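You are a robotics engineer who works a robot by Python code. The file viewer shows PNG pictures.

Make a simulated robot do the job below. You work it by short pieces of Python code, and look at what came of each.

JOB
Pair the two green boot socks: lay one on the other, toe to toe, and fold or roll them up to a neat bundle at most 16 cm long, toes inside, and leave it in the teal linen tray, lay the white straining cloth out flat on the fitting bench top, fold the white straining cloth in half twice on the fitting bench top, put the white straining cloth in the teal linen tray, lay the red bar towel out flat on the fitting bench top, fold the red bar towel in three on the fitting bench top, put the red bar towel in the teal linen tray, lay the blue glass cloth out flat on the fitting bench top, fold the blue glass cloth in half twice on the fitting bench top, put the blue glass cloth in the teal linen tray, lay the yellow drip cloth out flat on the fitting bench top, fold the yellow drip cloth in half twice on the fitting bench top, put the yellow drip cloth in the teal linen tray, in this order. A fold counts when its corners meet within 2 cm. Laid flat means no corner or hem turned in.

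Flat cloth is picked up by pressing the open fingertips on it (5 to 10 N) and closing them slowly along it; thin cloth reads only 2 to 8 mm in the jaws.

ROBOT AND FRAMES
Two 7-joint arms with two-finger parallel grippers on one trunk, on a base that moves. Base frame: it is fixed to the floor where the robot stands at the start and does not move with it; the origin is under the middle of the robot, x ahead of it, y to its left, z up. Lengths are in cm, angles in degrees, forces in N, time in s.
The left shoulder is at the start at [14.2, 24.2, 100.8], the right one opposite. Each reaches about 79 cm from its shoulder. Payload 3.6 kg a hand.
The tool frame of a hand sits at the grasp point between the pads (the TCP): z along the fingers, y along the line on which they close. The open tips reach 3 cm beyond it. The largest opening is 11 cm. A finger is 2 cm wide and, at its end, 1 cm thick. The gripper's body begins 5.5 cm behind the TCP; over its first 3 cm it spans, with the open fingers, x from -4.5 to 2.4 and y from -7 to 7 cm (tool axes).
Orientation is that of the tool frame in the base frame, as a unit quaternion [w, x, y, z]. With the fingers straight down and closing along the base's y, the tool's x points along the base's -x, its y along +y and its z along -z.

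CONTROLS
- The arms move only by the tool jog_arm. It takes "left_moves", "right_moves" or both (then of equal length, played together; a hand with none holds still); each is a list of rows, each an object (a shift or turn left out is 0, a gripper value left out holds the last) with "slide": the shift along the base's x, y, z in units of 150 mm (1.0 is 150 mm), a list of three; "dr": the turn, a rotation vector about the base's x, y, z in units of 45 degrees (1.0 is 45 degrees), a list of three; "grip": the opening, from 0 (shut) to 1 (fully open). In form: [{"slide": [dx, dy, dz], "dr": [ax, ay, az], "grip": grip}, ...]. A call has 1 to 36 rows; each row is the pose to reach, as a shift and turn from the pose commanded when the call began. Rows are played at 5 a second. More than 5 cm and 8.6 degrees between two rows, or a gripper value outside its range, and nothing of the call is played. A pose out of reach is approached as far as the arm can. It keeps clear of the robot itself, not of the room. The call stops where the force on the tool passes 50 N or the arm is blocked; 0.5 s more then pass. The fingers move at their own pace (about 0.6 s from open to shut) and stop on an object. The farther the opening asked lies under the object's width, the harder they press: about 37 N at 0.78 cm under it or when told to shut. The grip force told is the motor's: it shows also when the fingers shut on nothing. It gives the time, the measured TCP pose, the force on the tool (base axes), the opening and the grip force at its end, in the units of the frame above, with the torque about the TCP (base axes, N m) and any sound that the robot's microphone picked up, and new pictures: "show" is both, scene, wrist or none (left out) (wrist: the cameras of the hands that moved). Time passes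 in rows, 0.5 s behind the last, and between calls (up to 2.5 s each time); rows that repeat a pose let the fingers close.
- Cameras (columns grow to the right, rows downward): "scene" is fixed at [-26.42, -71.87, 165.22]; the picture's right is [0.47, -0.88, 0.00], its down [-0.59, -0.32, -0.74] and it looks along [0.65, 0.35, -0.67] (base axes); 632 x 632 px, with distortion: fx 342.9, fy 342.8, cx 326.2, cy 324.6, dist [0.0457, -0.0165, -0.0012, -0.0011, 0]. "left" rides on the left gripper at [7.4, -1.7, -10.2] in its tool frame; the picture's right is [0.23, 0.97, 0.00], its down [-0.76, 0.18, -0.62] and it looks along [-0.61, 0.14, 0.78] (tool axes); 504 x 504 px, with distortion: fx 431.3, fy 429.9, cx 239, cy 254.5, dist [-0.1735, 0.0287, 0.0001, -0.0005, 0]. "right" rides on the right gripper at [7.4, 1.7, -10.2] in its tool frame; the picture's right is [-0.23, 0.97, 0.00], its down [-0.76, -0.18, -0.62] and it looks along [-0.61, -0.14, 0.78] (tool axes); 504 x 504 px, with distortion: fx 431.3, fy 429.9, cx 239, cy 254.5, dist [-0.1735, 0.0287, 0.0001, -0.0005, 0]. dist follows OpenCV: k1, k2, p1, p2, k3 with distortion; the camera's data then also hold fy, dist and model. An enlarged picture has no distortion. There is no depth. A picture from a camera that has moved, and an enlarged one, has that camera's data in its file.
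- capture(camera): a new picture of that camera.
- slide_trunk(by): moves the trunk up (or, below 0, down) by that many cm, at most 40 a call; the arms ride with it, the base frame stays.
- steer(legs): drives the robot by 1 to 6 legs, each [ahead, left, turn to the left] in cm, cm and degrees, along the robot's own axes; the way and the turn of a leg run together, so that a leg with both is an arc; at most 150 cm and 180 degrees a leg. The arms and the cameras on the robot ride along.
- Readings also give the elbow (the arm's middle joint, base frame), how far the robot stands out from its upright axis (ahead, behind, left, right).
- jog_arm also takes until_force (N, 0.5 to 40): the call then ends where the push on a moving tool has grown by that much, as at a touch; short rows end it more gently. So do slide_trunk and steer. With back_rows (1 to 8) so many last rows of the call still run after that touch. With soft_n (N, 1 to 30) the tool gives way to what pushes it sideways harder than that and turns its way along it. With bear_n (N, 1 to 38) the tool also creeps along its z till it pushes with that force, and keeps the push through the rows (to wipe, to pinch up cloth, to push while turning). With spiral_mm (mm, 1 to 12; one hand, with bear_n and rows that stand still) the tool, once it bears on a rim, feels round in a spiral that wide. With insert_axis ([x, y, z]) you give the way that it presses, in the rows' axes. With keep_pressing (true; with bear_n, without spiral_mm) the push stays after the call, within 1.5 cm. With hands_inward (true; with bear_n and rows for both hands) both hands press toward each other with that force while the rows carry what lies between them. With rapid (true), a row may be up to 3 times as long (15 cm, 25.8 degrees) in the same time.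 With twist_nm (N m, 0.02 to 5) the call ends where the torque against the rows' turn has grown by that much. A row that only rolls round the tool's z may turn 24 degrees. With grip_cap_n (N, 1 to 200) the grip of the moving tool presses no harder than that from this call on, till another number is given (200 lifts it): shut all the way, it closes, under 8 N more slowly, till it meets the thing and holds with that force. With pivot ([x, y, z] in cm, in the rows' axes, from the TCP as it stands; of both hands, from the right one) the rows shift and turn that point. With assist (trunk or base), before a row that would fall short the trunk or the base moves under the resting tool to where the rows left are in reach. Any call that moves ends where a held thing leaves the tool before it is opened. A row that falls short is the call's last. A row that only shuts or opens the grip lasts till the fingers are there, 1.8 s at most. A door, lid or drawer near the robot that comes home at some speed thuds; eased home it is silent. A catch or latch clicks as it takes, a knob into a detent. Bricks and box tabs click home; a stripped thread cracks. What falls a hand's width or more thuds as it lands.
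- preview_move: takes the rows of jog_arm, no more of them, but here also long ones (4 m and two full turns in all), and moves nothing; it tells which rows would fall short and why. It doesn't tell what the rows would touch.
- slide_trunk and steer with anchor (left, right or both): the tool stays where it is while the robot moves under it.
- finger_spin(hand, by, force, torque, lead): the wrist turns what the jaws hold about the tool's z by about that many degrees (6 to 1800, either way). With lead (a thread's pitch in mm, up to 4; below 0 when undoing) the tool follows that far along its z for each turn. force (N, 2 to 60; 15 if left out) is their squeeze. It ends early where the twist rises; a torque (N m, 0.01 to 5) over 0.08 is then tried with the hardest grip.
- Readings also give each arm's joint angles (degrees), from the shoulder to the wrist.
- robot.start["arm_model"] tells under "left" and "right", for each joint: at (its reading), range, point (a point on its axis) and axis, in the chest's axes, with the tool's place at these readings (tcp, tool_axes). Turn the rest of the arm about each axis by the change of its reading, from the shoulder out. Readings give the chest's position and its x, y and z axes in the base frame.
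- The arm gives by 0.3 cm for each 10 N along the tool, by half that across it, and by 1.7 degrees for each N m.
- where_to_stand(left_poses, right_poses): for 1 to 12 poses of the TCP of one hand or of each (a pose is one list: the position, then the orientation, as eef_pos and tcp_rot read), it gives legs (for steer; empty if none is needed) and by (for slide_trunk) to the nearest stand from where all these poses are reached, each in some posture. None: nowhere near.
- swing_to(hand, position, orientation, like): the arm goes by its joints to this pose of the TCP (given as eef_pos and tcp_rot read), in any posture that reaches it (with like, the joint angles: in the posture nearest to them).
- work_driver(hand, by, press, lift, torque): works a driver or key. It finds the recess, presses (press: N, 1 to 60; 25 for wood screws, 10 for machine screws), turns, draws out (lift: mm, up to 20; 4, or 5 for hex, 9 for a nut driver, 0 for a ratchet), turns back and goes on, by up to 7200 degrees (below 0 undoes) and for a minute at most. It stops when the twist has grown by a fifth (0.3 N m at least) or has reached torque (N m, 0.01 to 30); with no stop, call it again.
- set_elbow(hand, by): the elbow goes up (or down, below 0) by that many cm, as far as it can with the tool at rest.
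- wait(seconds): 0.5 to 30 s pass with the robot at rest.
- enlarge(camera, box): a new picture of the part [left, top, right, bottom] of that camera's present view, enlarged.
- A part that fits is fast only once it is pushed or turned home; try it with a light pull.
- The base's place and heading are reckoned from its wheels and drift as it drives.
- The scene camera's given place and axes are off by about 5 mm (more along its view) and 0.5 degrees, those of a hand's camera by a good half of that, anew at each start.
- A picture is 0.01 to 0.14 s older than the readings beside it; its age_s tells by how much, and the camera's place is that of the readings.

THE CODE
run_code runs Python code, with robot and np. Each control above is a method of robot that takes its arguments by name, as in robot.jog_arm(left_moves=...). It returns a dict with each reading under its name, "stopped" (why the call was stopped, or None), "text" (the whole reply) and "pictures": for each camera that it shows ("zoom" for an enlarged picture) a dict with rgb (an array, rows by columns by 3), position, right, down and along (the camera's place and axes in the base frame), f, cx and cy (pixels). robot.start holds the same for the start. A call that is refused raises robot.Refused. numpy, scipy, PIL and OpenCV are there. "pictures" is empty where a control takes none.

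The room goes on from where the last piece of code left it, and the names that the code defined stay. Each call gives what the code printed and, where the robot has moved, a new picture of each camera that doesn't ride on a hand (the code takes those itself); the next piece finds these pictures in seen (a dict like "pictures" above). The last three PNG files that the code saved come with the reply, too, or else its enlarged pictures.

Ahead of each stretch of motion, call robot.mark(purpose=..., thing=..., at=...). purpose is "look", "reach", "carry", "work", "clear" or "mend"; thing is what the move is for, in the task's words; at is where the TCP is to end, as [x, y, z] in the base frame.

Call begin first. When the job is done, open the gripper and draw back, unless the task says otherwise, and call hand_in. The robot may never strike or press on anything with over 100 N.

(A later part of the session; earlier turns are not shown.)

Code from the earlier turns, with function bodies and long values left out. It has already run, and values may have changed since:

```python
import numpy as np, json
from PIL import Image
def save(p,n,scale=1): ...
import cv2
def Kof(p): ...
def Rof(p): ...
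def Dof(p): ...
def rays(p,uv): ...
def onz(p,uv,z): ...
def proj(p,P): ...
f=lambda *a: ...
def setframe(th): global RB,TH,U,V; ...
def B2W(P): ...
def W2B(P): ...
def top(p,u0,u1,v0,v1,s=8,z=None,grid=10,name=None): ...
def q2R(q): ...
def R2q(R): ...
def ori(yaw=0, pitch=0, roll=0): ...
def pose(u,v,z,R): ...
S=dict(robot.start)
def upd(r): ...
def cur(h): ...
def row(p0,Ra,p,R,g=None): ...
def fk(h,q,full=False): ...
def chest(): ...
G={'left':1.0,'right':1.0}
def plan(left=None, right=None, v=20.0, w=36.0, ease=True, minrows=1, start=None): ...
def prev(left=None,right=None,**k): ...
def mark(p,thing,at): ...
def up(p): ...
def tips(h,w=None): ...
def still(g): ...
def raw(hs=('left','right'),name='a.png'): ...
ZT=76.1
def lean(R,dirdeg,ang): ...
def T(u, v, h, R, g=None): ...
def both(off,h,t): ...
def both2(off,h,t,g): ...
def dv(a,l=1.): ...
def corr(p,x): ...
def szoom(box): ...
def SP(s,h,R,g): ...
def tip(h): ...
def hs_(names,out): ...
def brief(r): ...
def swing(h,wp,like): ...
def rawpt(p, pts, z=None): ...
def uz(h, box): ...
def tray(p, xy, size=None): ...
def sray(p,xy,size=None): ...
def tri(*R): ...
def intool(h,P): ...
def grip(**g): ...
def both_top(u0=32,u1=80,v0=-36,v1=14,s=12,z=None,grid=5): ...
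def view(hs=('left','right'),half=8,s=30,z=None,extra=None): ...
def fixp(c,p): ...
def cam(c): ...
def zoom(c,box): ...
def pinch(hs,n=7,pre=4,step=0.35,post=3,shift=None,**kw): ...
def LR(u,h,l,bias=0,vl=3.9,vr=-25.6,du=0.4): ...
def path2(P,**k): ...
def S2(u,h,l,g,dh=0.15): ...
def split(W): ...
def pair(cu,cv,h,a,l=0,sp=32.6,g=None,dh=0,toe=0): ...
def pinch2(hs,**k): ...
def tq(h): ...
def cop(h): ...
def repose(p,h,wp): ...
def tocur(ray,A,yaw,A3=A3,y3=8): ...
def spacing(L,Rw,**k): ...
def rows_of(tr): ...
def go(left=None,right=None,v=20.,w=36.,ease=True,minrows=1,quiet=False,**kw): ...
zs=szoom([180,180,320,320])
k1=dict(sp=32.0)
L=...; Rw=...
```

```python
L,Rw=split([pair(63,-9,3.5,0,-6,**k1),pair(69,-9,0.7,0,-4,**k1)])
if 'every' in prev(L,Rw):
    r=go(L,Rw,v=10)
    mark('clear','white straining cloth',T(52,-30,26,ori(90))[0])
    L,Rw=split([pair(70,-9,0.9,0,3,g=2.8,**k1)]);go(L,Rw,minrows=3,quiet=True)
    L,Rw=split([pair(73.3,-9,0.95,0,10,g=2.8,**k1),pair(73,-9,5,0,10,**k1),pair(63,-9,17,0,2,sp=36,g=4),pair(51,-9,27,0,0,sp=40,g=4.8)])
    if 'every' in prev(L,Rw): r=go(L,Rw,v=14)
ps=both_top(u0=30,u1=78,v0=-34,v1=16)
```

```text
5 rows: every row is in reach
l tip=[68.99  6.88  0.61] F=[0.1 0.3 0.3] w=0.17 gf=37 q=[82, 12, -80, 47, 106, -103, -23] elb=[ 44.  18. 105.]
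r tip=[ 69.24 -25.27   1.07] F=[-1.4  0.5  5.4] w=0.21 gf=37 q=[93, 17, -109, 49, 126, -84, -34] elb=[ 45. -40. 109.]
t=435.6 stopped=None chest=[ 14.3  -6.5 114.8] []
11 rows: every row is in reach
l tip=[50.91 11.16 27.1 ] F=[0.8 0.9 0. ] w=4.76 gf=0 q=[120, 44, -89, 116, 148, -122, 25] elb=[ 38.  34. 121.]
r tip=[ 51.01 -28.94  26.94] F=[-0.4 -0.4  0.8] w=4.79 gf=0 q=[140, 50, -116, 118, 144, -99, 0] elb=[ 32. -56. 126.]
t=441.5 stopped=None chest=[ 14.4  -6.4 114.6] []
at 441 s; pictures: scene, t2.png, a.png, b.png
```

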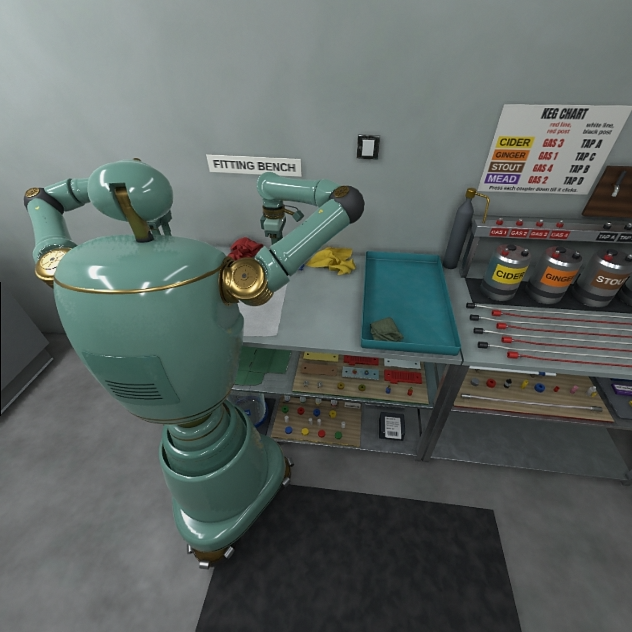

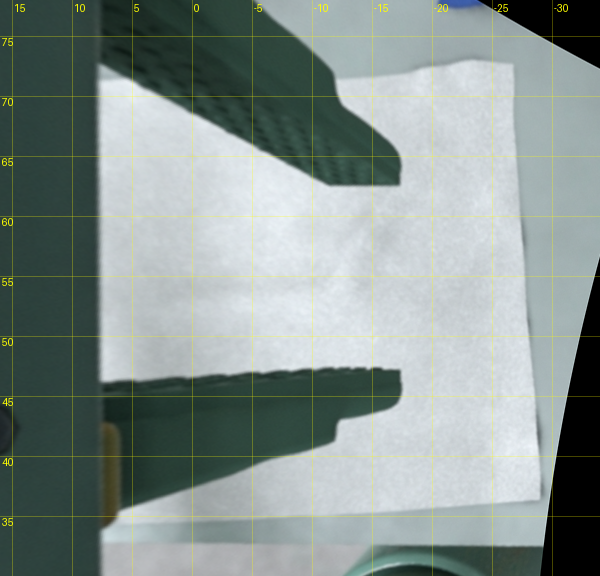

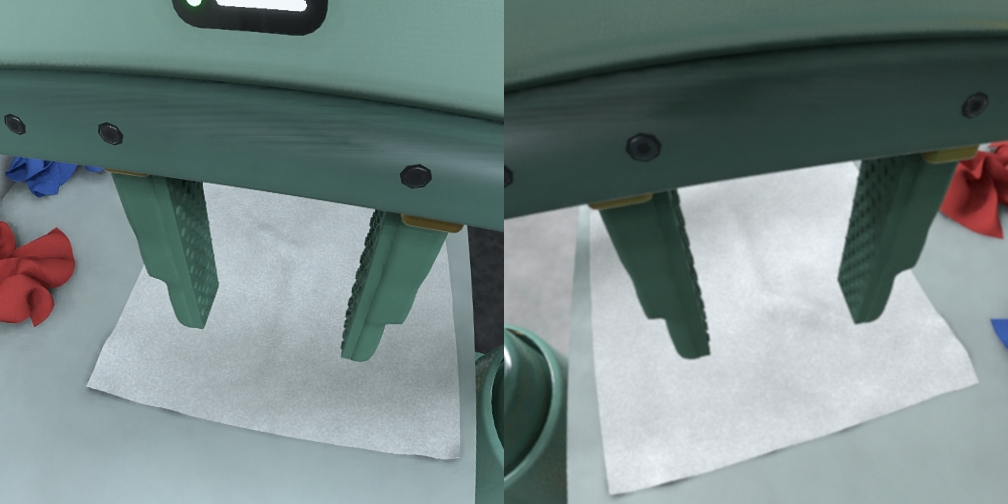

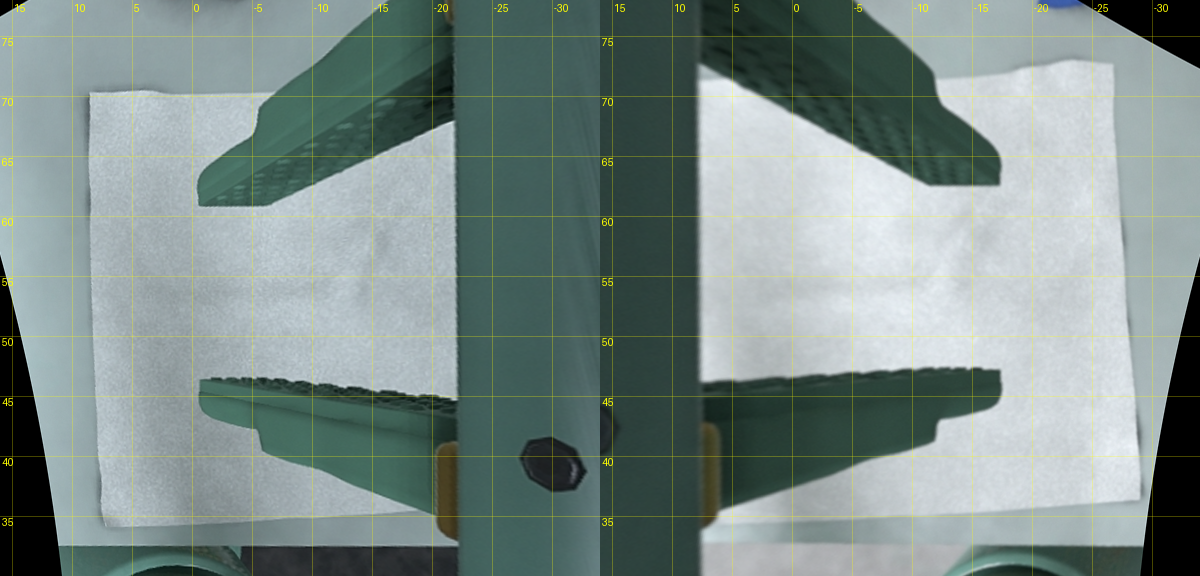

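```python
both_top(25,85,-45,25,10,5)
```

```text
at 441 s; pictures: t2.png, a.png, b.png
```

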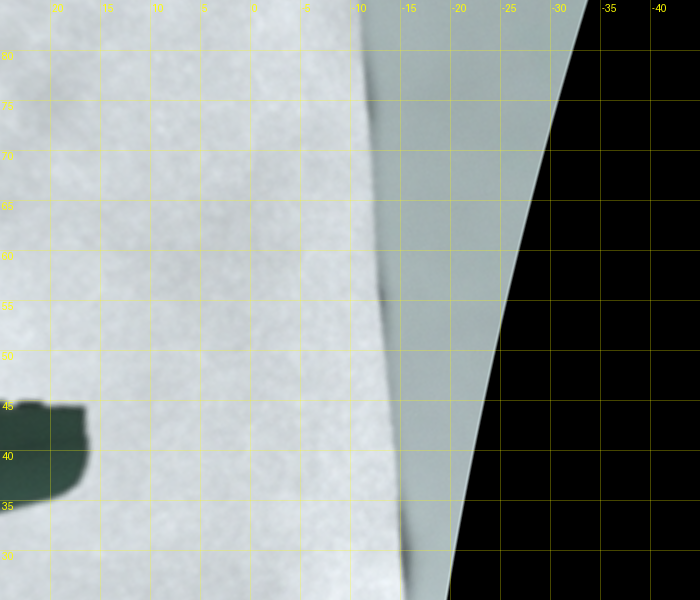

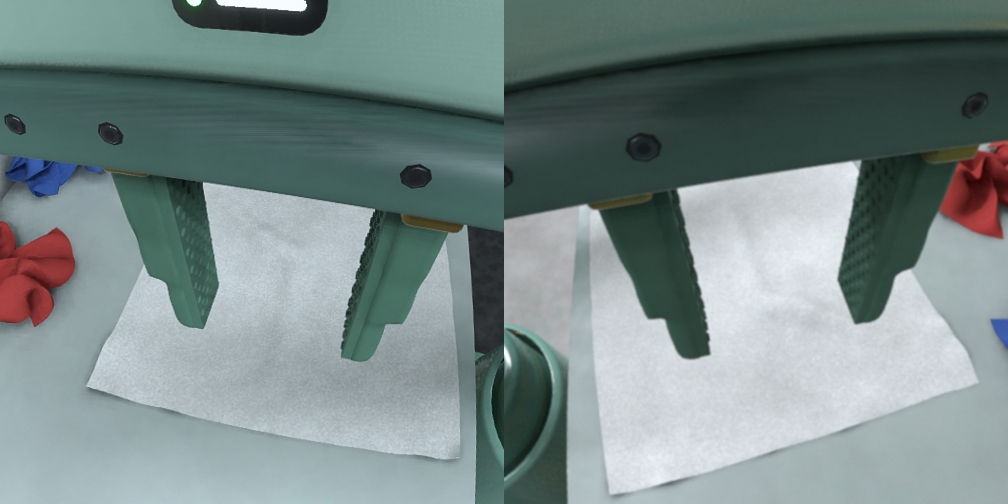

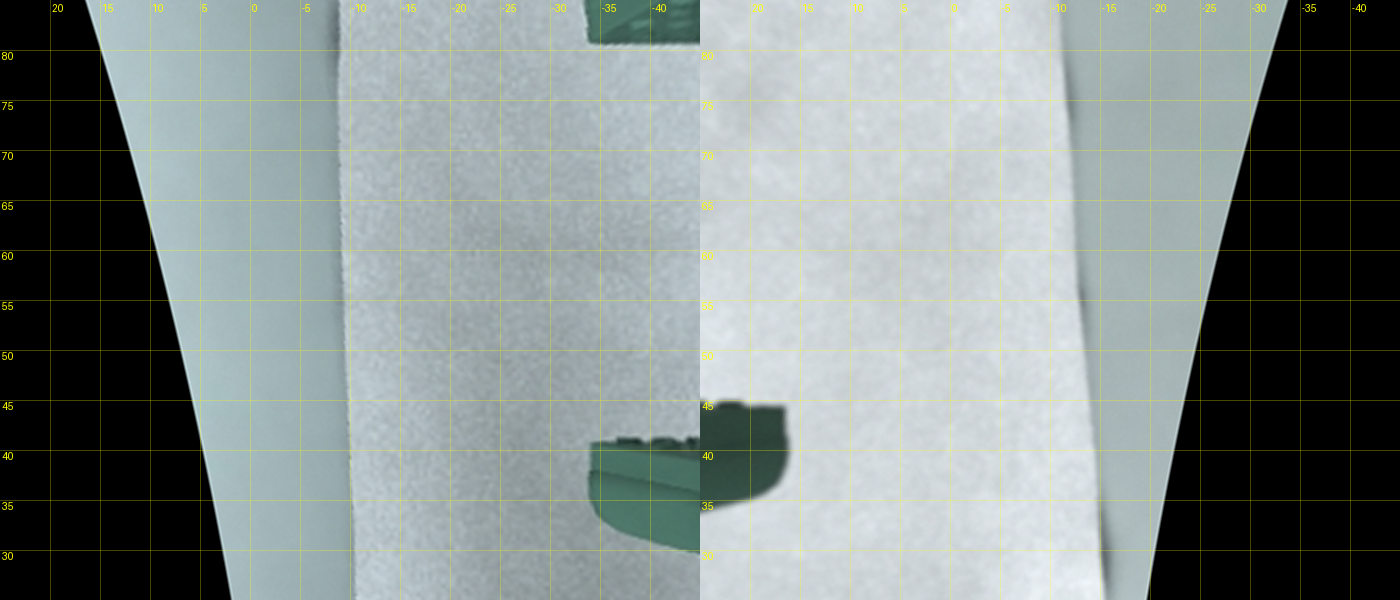

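```python
ps={h:cam(h) for h in('left','right')}
def tiles(p,pts,half=3,s=50,z=None,grid=1):
    ims=[]
    for (u,v) in pts:
        u0,v0=round(u)-half,round(v)-half
        top(p,u0,u0+2*half,v0,v0+2*half,s=s,grid=grid,name='/tmp/t.png',z=z);ims.append(np.array(Image.open('/tmp/t.png').convert('RGB')))
    return np.hstack(ims)
A=tiles(ps['left'],[(70.3,8.6),(52,8),(34.2,7.3),(36.4,-29)])
B=tiles(ps['right'],[(72.6,-26.7),(54.5,-28),(36.4,-29),(34.2,7.3)])
Image.fromarray(np.vstack([A,B])).save('a.png')
print(tip('left'),tip('right'))
```

```text
[50.91 11.16 27.1 ] [ 51.01 -28.94  26.94]
at 441 s; pictures: t.png, a.png
```

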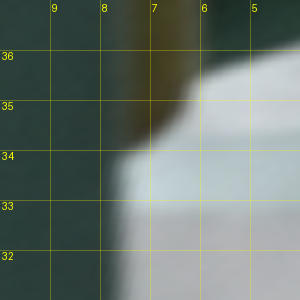

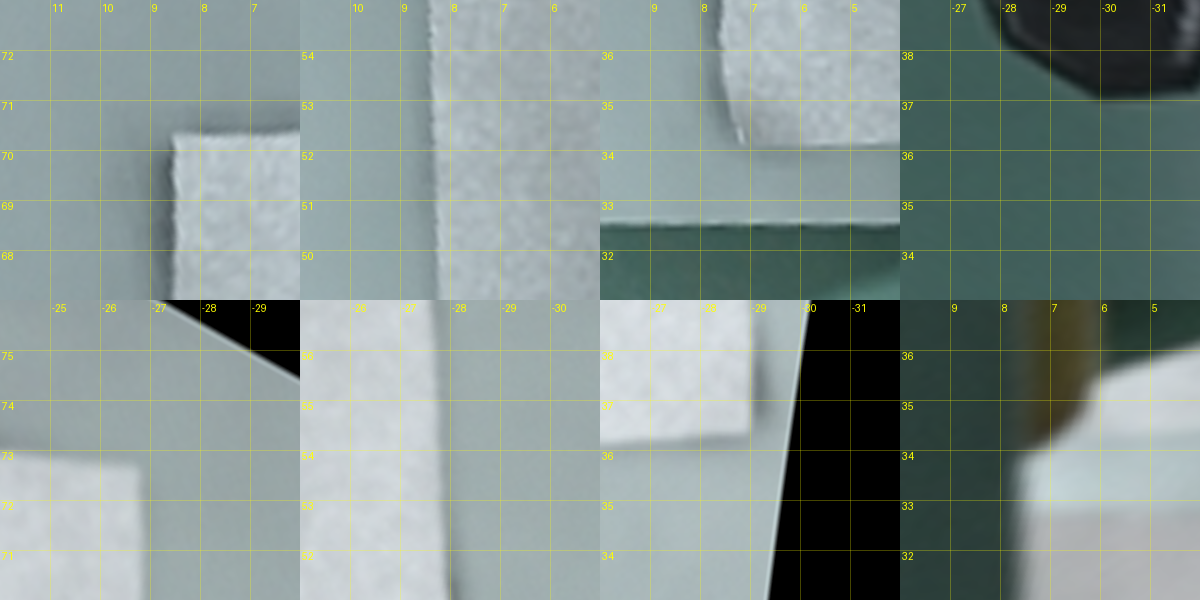

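```python
mark('reach','white straining cloth',[51.9,6.3,ZT+3])
r=upd(robot.slide_trunk(by=13.5,anchor='both'));brief(r)
L,Rw=split([pair(52.93,-9.75,8,3.7,sp=32.6,g=4.8),pair(52.93,-9.75,0.9,3.7,sp=32.1,g=4.8)])
t=prev(L,Rw)
if 'every' in t:
    go(L,Rw,v=22)
    ps=view(half=6,s=40)
```

```text
l tip=[50.92 11.13 27.06] F=[-0.4  0.1  0. ] w=4.76 gf=0 q=[92, 42, -89, 111, 122, -111, 15] elb=[ 36.  34. 126.]
r tip=[ 51.03 -28.95  26.95] F=[-0.1  0.3 -0.1] w=4.79 gf=0 q=[115, 46, -121, 112, 120, -81, -7] elb=[ 33. -55. 134.]
t=444.2 stopped=None chest=[ 10.6  -6.1 128. ] []
8 rows: every row is in reach
l tip=[51.86  6.38  0.95] F=[0.7 0.9 0.8] w=4.76 gf=0 q=[60, 26, -91, 80, 84, -84, -1] elb=[ 35.  26. 111.]
r tip=[ 53.87 -25.75   0.74] F=[ 0.7  0.8 -0.2] w=4.79 gf=0 q=[77, 26, -120, 75, 97, -56, -22] elb=[ 38. -45. 117.]
t=446.9 stopped=None chest=[ 10.7  -6.1 128. ] []
at 447 s; pictures: scene, t.png, a.png, b.png
```

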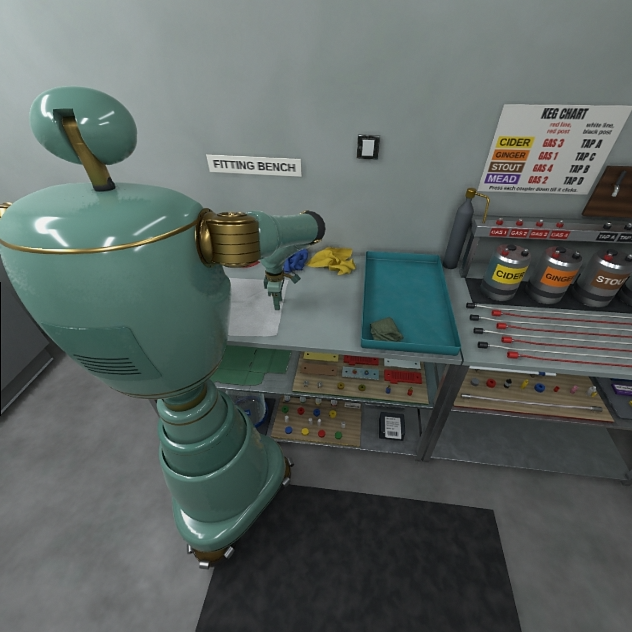

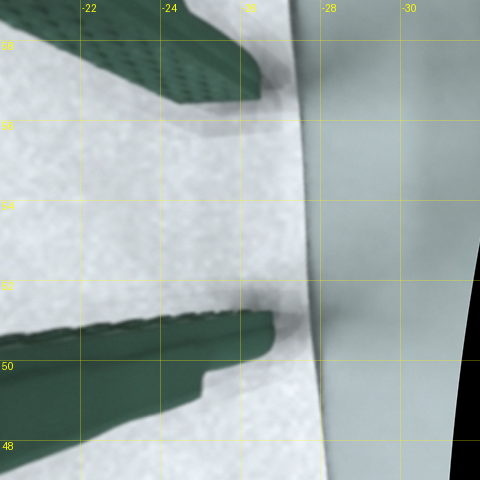

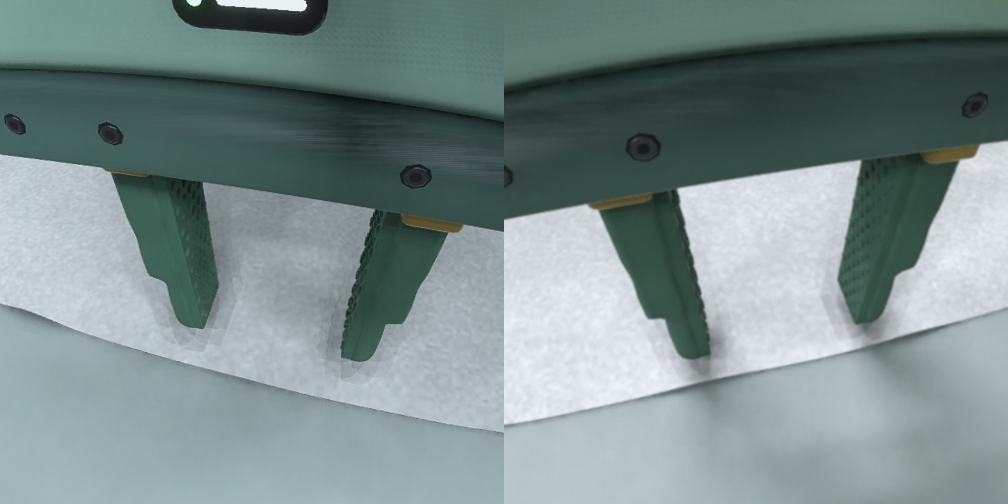

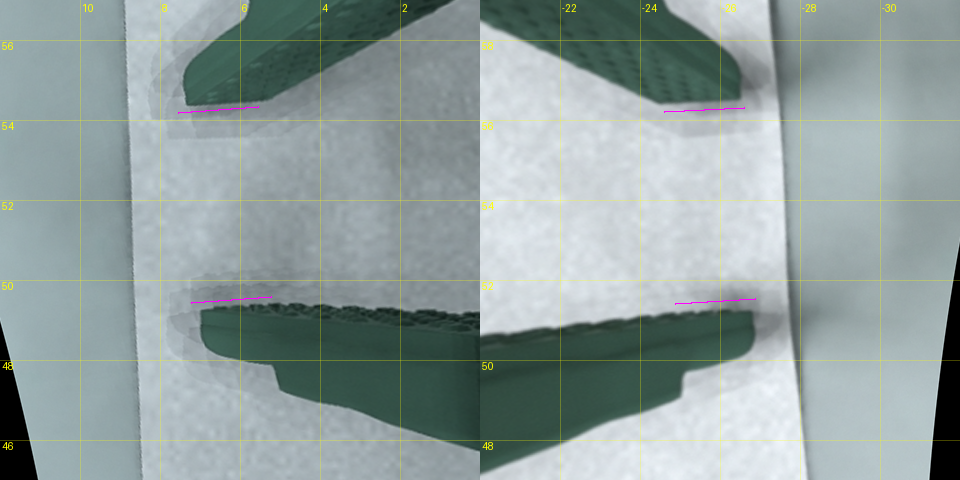

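```python
mark('work','white straining cloth',[51.9,6.3,ZT+3])
r=pinch2(['left','right'],n=7,pre=4,step=0.45,post=3)
ps=view(half=6,s=40)
```

```text
l tip=[51.75  6.48  0.03] F=[-1.6  0.4  6.5] w=0.22 gf=8 q=[59, 25, -91, 78, 83, -82, -3] elb=[ 35.  25. 110.]
r tip=[ 53.94 -25.81   0.02] F=[-0.7 -0.5  5.2] w=0.17 gf=37 q=[76, 25, -120, 74, 97, -56, -23] elb=[ 38. -45. 116.]
t=457.3 stopped=None chest=[ 10.5  -6.1 128. ] ['left_mean force: [-1.53, -0.37, 7.25]', 'right_mean force: [-0.13, 1.1, 7.37]']
at 457 s; pictures: scene, t.png, a.png, b.png
```

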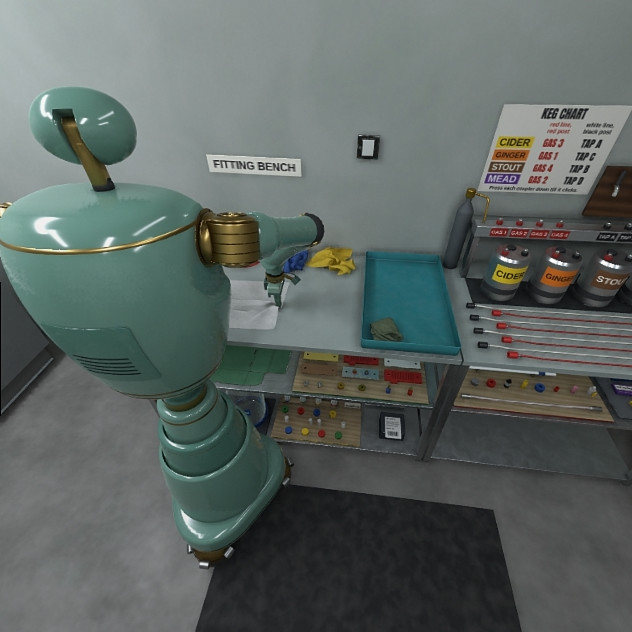

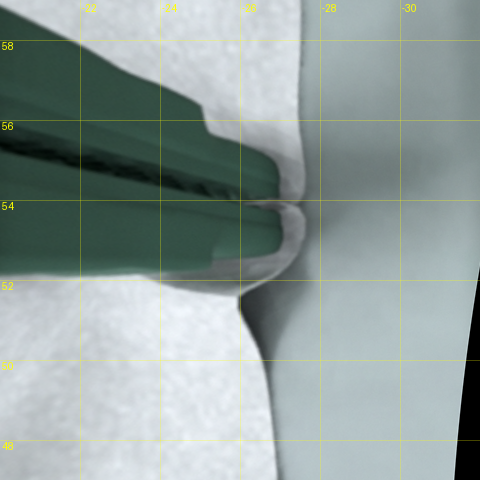

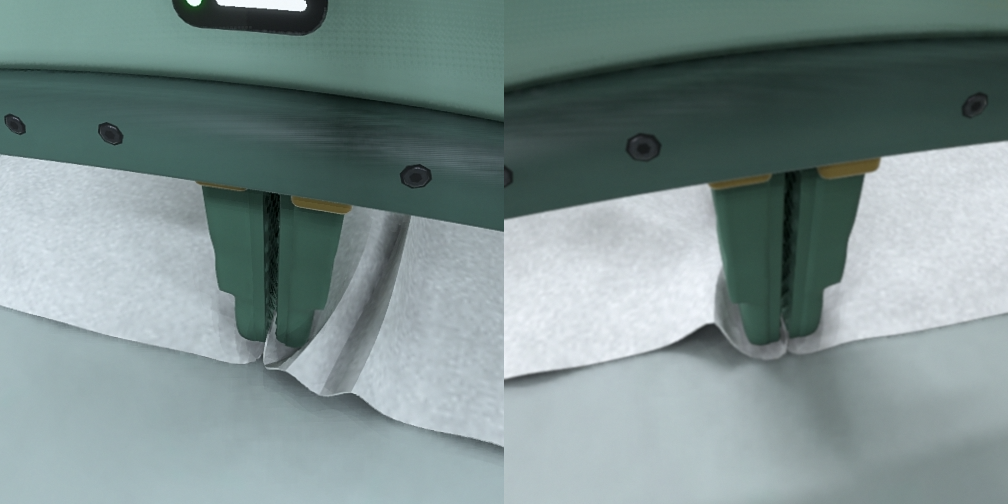

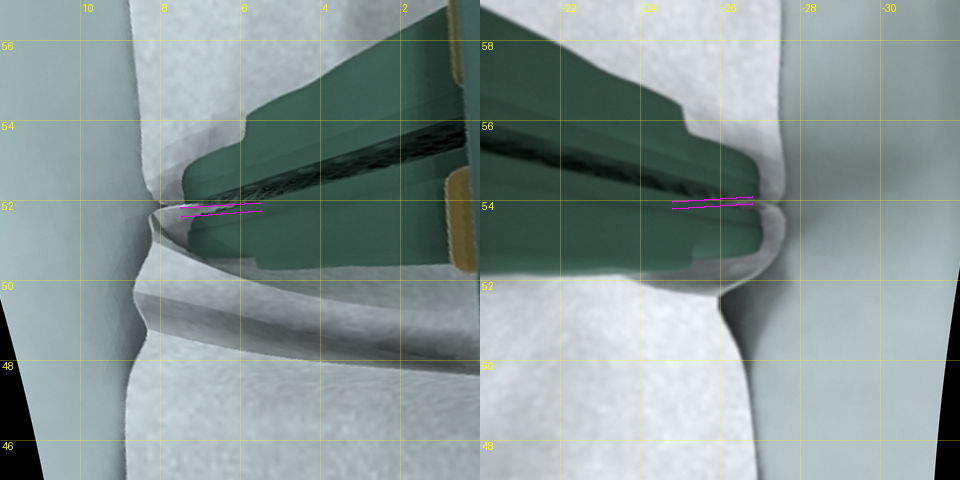

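```python
a=up(uz('left',[190,270,390,440]));b=up(uz('right',[180,260,380,430]))
Image.fromarray(np.hstack([a,b])).save('a.png')
print(cop('left'),cop('right'),S['left_gripper_width'],S['left_grasp_force'])
for h in('left','right'):
    R=cur(h)[1];print(h,W2B(R.apply([0,0,1.])).round(3),W2B(R.apply([0,1.,0])).round(3))
```

```text
(0.5, 6.5) (-0.13, 5.2) 0.22 8.5
left [-0. -0. -1.] [ 1.    0.07 -0.  ]
right [ 0.  0. -1.] [-1.   -0.06 -0.  ]
at 457 s; pictures: a.png
```

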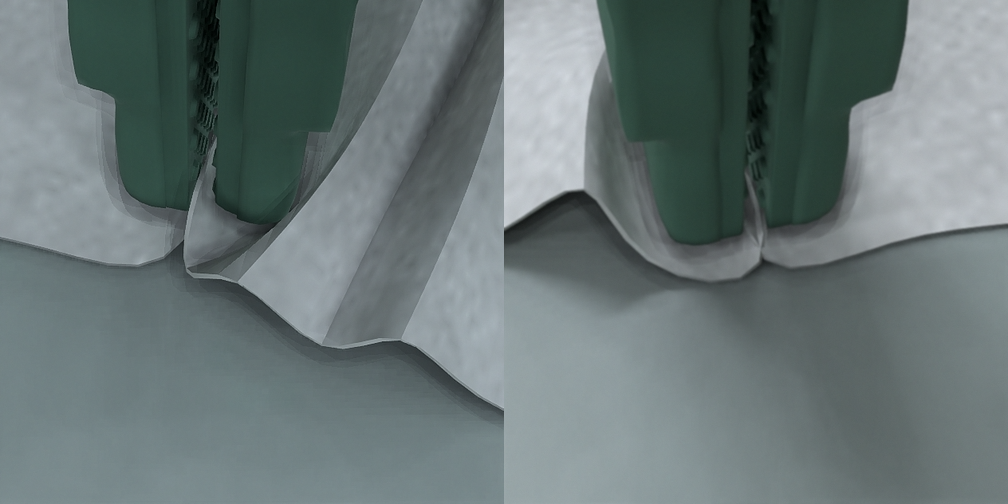

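```python
p=szoom([215,255,305,345]);save(p,'a.png') if False else Image.fromarray(p['rgb']).save('a.png')
top(p,30,76,-36,-6,s=18,grid=2,name='b.png')
```

```text
at 457 s; pictures: a.png, b.png
```

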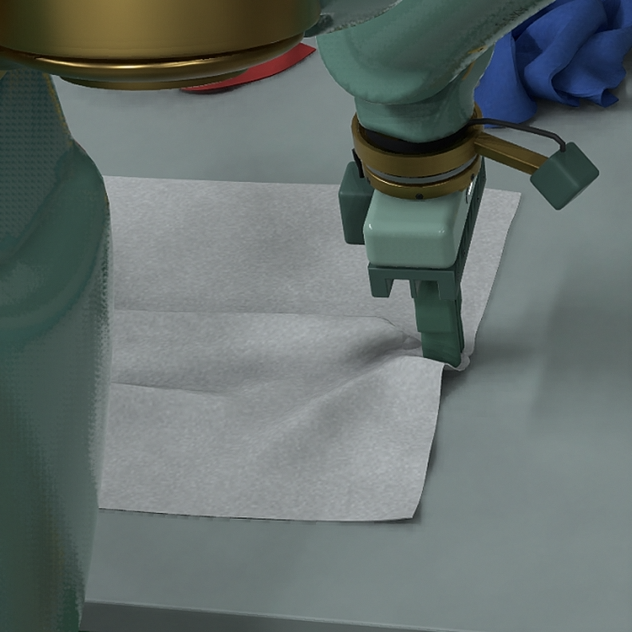

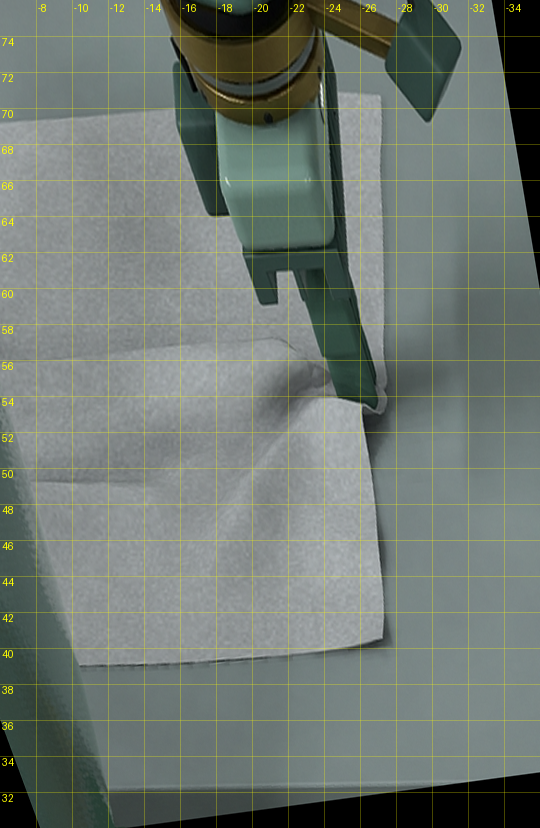

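```python
cv=-9.75;sp=32.2
mark('work','white straining cloth',[53.5,6.3,ZT+4])
W=[pair(52.5,cv,8,3,0,sp,0),pair(47,cv,18.5,1,0,sp),pair(34,cv,19.5,0,-4,sp),pair(29.8,cv,17,0,-8,sp),pair(29.8,cv,11.5,0,-10,sp)]
L,Rw=split(W)
t=prev(L,Rw)
if 'every' in t:
    go(L,Rw,v=16)
    ps={h:cam(h) for h in('left','right')}
    Image.fromarray(np.hstack([up(ps[h]) for h in ps])).save('a.png')
    p=szoom([170,270,300,400]);Image.fromarray(p['rgb']).save('b.png')
```

```text
12 rows: every row is in reach
l tip=[29.75  6.29 11.19] F=[-0.2 -1.4 -0.3] w=0.22 gf=8 q=[66, 39, -102, 132, 94, -101, 38] elb=[ 33.  32. 114.]
r tip=[ 29.73 -25.73  11.09] F=[-0.4 -0.5 -0.2] w=0.16 gf=37 q=[88, 43, -130, 134, 82, -71, 26] elb=[ 34. -53. 123.]
t=461.5 stopped=None chest=[ 10.6  -6.1 127.9] []
at 462 s; pictures: scene, a.png, b.png
```

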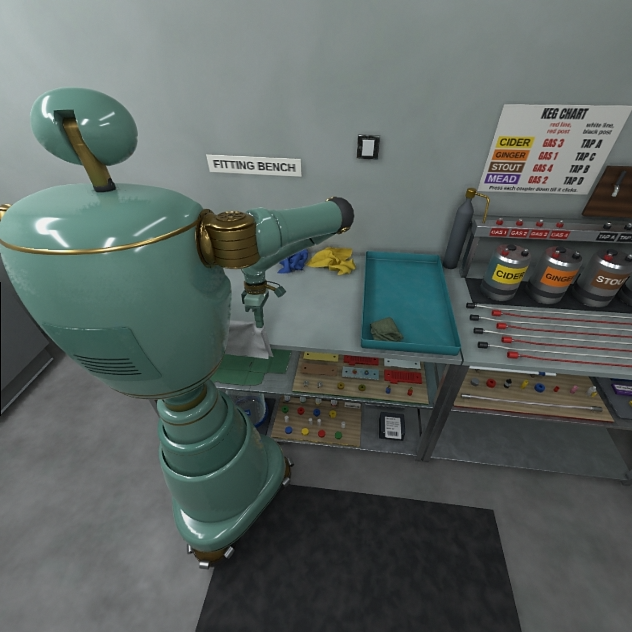

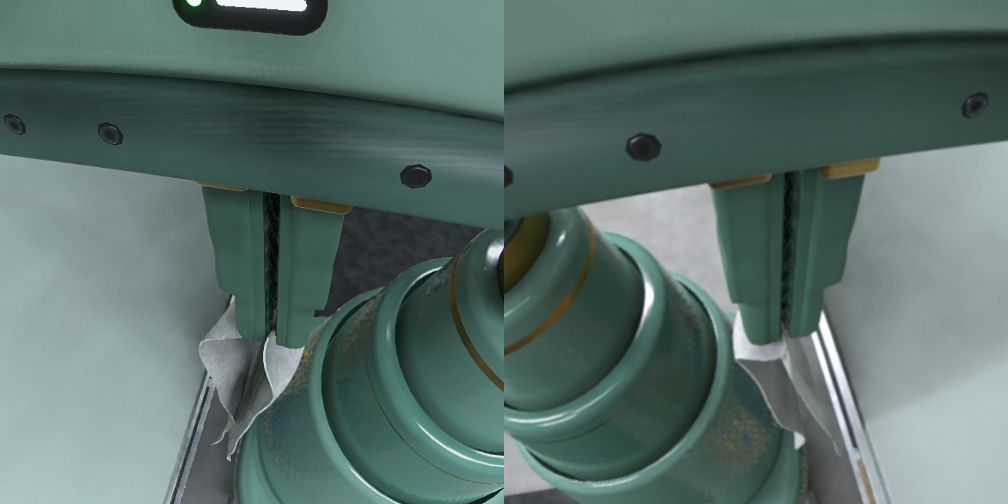

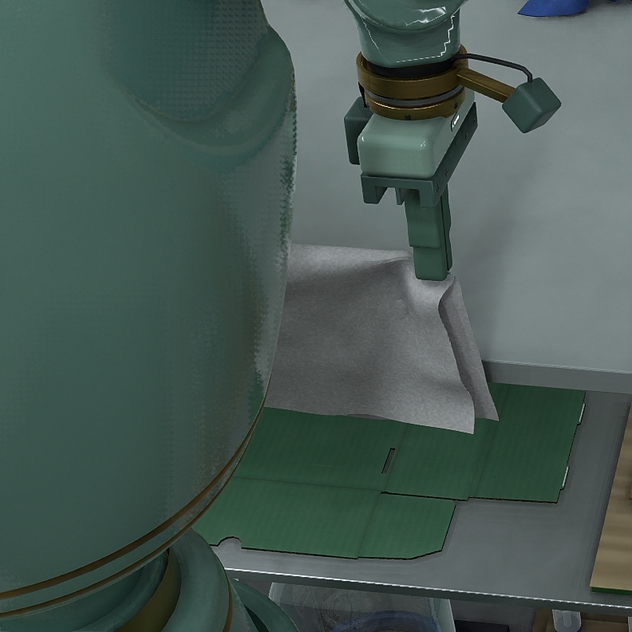

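```python
W=[pair(36,cv,8,0,-14,sp),pair(45,cv,4,0,-18,sp),pair(53.5,cv,1.0,0,-18,sp)]
L,Rw=split(W);go(L,Rw,v=14,quiet=True)
ps={h:cam(h) for h in('left','right')}
Image.fromarray(np.hstack([up(ps[h]) for h in ps])).save('c.png')
mark('clear','white straining cloth',[48,8,ZT+23])
W=[pair(54.8,cv,1.25,0,-10,sp,3.2),pair(56.5,cv,1.6,0,-4,sp,3.2)]
L,Rw=split(W);go(L,Rw,v=5,minrows=6,quiet=True,grip_cap_n=200)
W=[pair(56,cv,7,0,0,sp,3.6),pair(47,cv,20,0,0,sp+3,4.8)]
L,Rw=split(W);go(L,Rw,v=22)
ps=both_top(30,62,-32,12,16,None,2)
```

```text
l tip=[46.89  7.82 19.85] F=[ 0.1 -0.5  0.1] w=4.84 gf=0 q=[84, 39, -95, 116, 108, -102, 20] elb=[ 36.  32. 123.]
r tip=[ 47.07 -27.2   19.71] F=[-0.6 -0.4 -1. ] w=4.80 gf=0 q=[105, 45, -123, 118, 104, -74, 3] elb=[ 35. -54. 130.]
t=471.1 stopped=None chest=[ 10.5  -6.2 128.2] []
at 471 s; pictures: scene, t2.png, a.png, b.png
```

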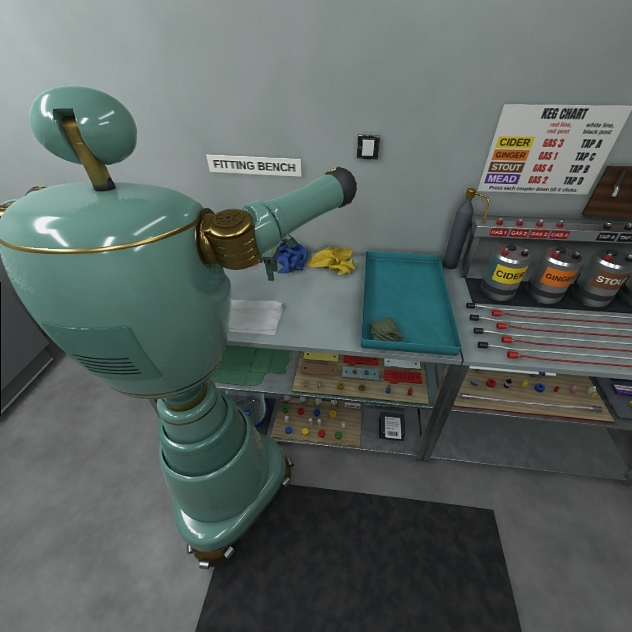

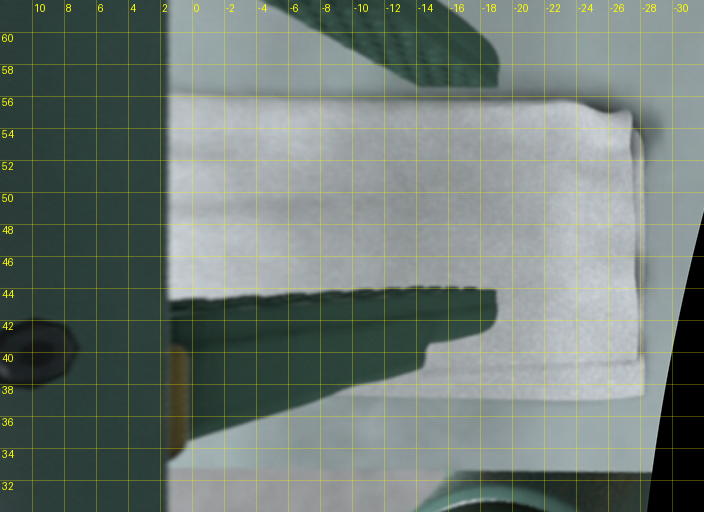

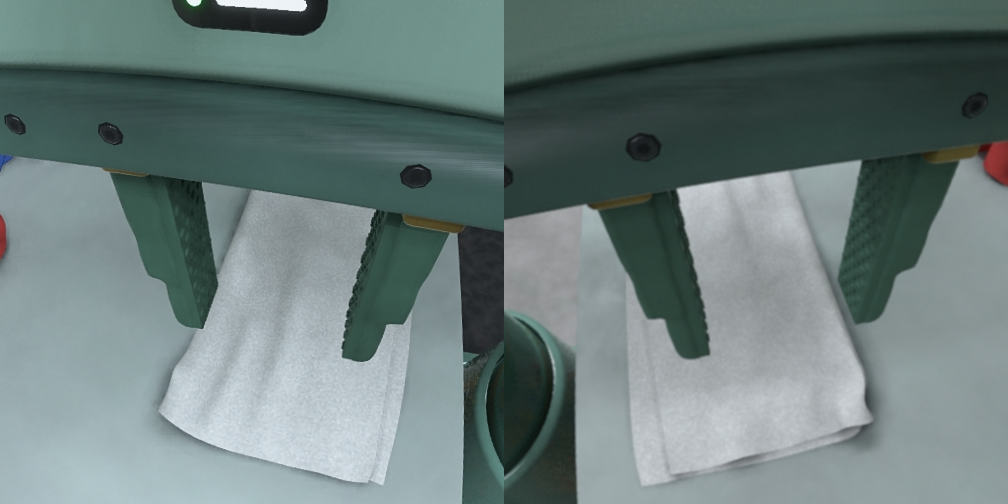

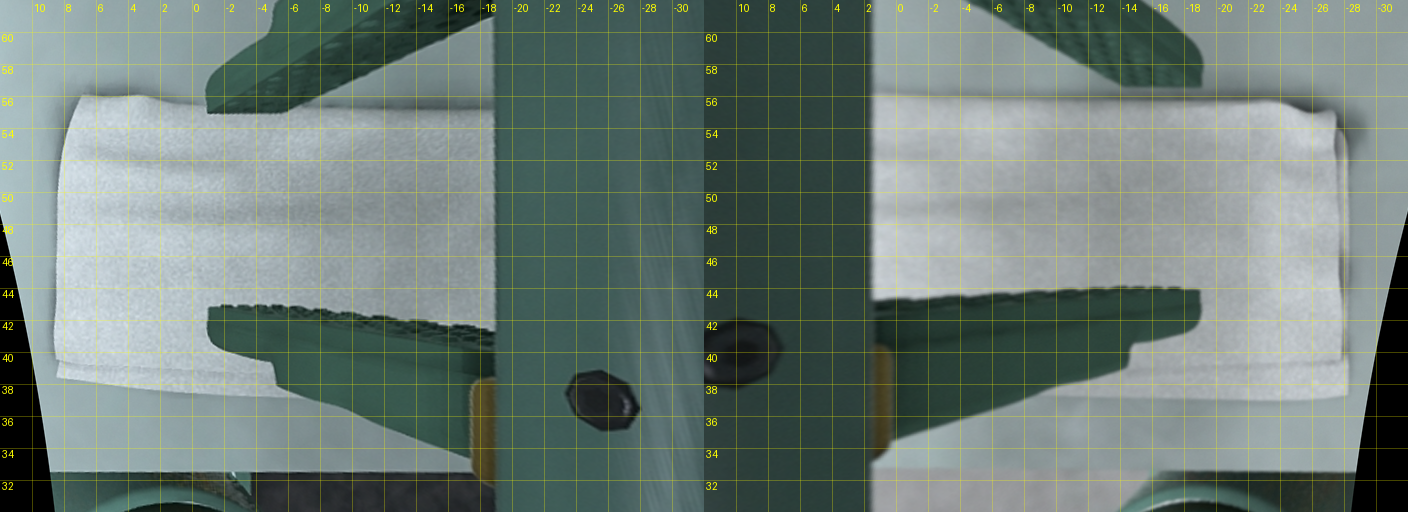

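```python
zl=uz('left',[130,260,450,504]);zr=uz('right',[100,260,400,504])
Image.fromarray(np.hstack([cv2.resize(up(zl),(660,504)),cv2.resize(up(zr),(620,504))])).save('a.png')
top(zl,35,58,-2,11,s=34,grid=1,name='/tmp/t1.png');top(zr,35,58,-30,-17,s=34,grid=1,name='/tmp/t2.png');hs_(['/tmp/t1.png','/tmp/t2.png'],'b.png')
p=szoom([225,290,295,350]);Image.fromarray(p['rgb']).save('c.png')
```

```text
at 471 s; pictures: t2.png, b.png, c.png
```

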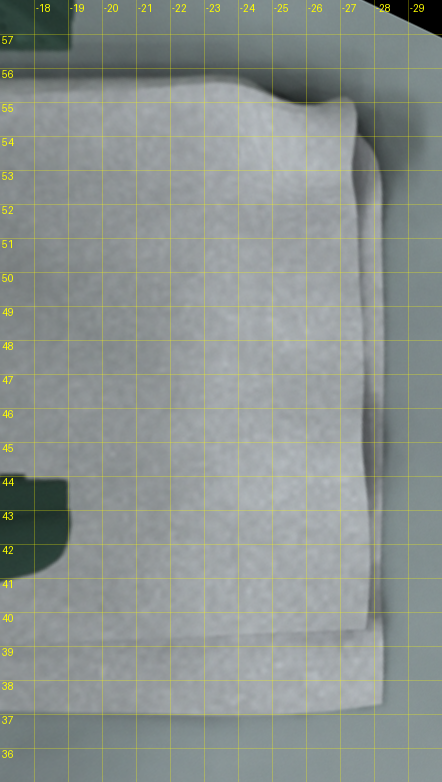

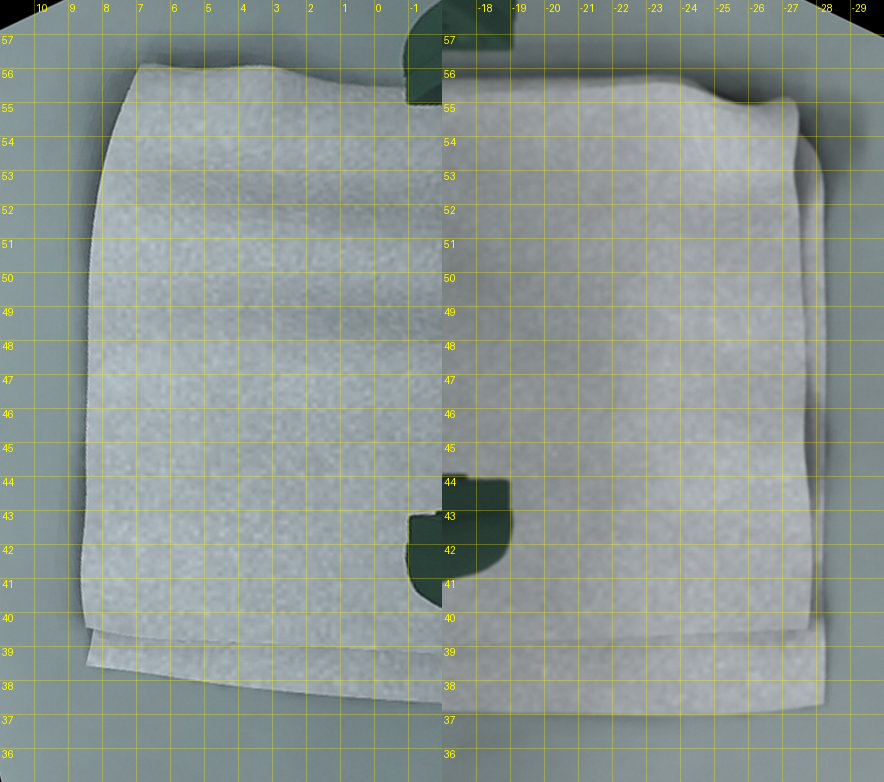

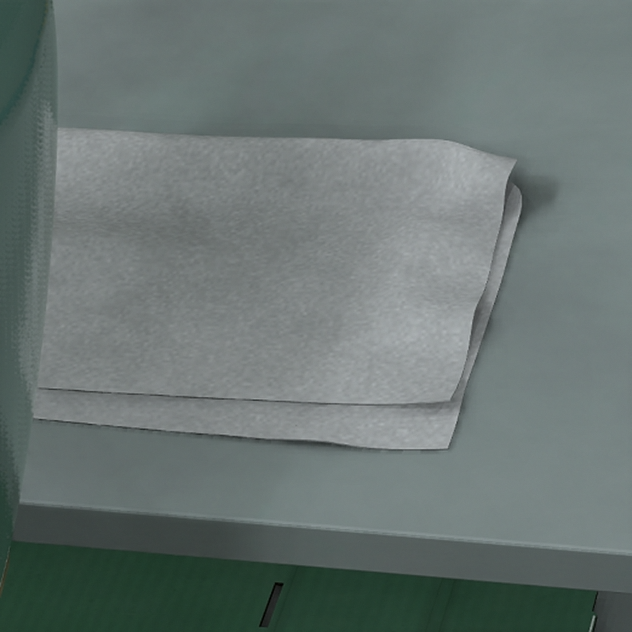

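```python
mark('work','white straining cloth',[44.2,-24.5,ZT+3.3])
go(None,[T(45.3,-25,5,ori(90),4.8),T(45.3,-24.8,0.6,ori(90),4.8)],v=22,quiet=True)
g=G['right']
sl=lambda d,g:{'slide':[float(a) for a in B2W(d)/15],'dr':[0,0,0],'grip':float(g)}
rows=[still(g)]*3+[sl([-1.3*k/4,0,0],g) for k in range(1,5)]
r=upd(robot.jog_arm(right_moves=rows,bear_n=4));brief(r)
p=szoom([225,290,295,350]);Image.fromarray(p['rgb']).save('c.png')
pl=cam('left');top(pl,33,60,-18,11,s=24,grid=1,name='b.png')
pr=cam('right');top(pr,35,58,-30,-17,s=34,grid=1,name='a.png')
```

```text
l tip=[46.87  7.84 19.86] F=[ 0.2  0.1 -0.3] w=4.84 gf=0 q=[84, 39, -95, 116, 108, -102, 20] elb=[ 36.  32. 123.]
r tip=[ 43.79 -25.07   0.  ] F=[ 0.3 -0.3  1.3] w=4.80 gf=0 q=[77, 32, -126, 98, 76, -56, 7] elb=[ 36. -48. 118.]
t=474.4 stopped=None chest=[ 10.5  -6.2 128.2] []
at 474 s; pictures: scene, c.png, b.png, a.png
```

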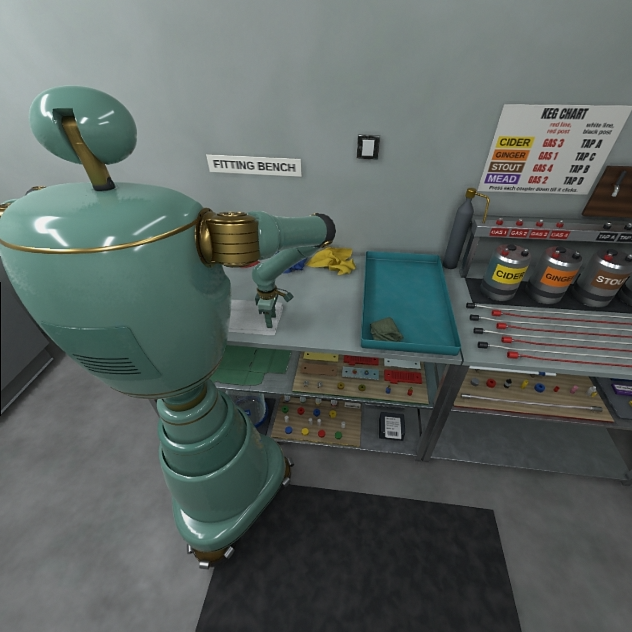

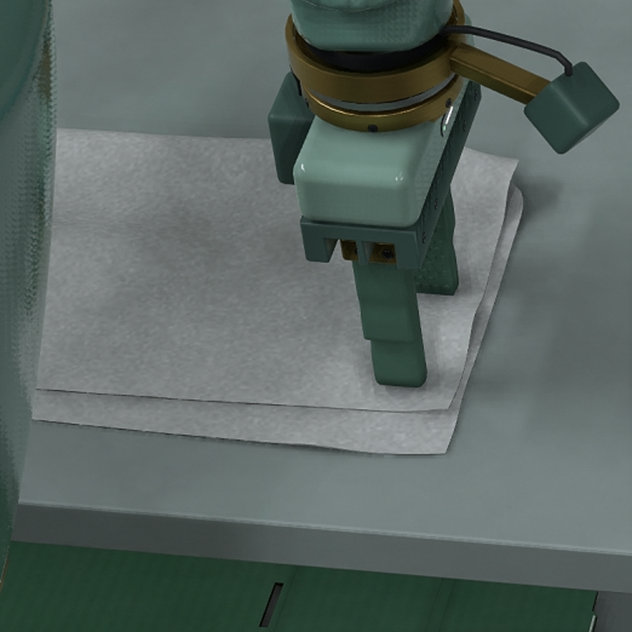

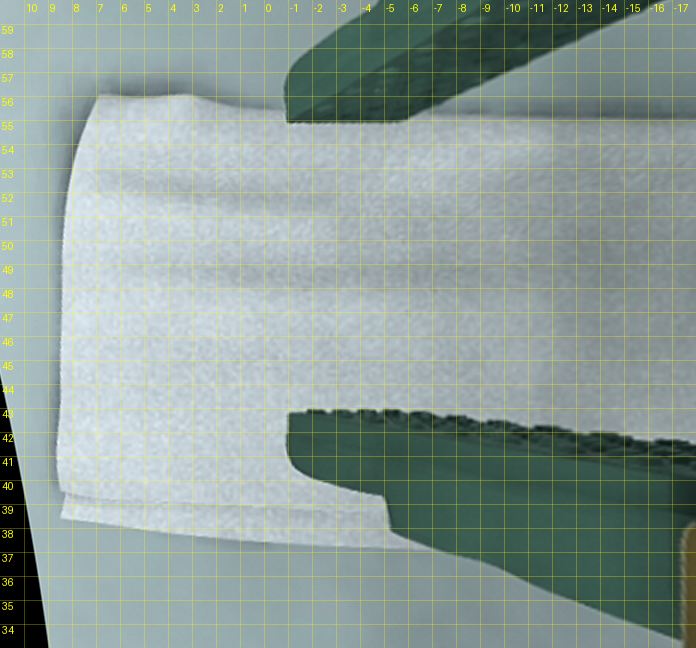

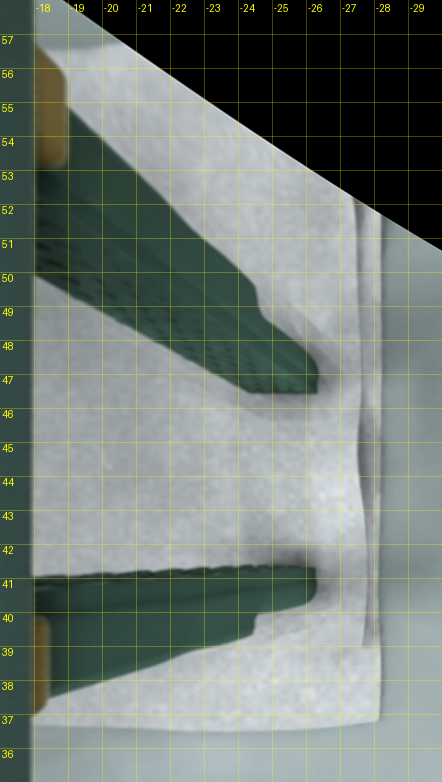

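```python
rows=[still(g)]*3+[sl([-1.1*k/5,0,0],g) for k in range(1,6)]
r=upd(robot.jog_arm(right_moves=rows,bear_n=5));brief(r);print(cop('right'))
p=szoom([225,290,295,350]);Image.fromarray(p['rgb']).save('c.png')
pl=cam('left');top(pl,33,60,-18,11,s=24,grid=1,name='b.png')
pr=cam('right');top(pr,34,57,-30,-17,s=34,grid=1,name='a.png')
```

```text
l tip=[46.87  7.85 19.86] F=[0.1 0.5 0.2] w=4.84 gf=0 q=[84, 39, -95, 116, 108, -102, 20] elb=[ 36.  32. 123.]
r tip=[ 42.77 -25.21   0.01] F=[ 0.8 -0.7  6.2] w=4.80 gf=0 q=[76, 33, -126, 100, 74, -56, 9] elb=[ 36. -48. 117.]
t=476.3 stopped=None chest=[ 10.5  -6.2 128.2] []
(1.0, 6.2)
at 476 s; pictures: scene, c.png, b.png, a.png
```

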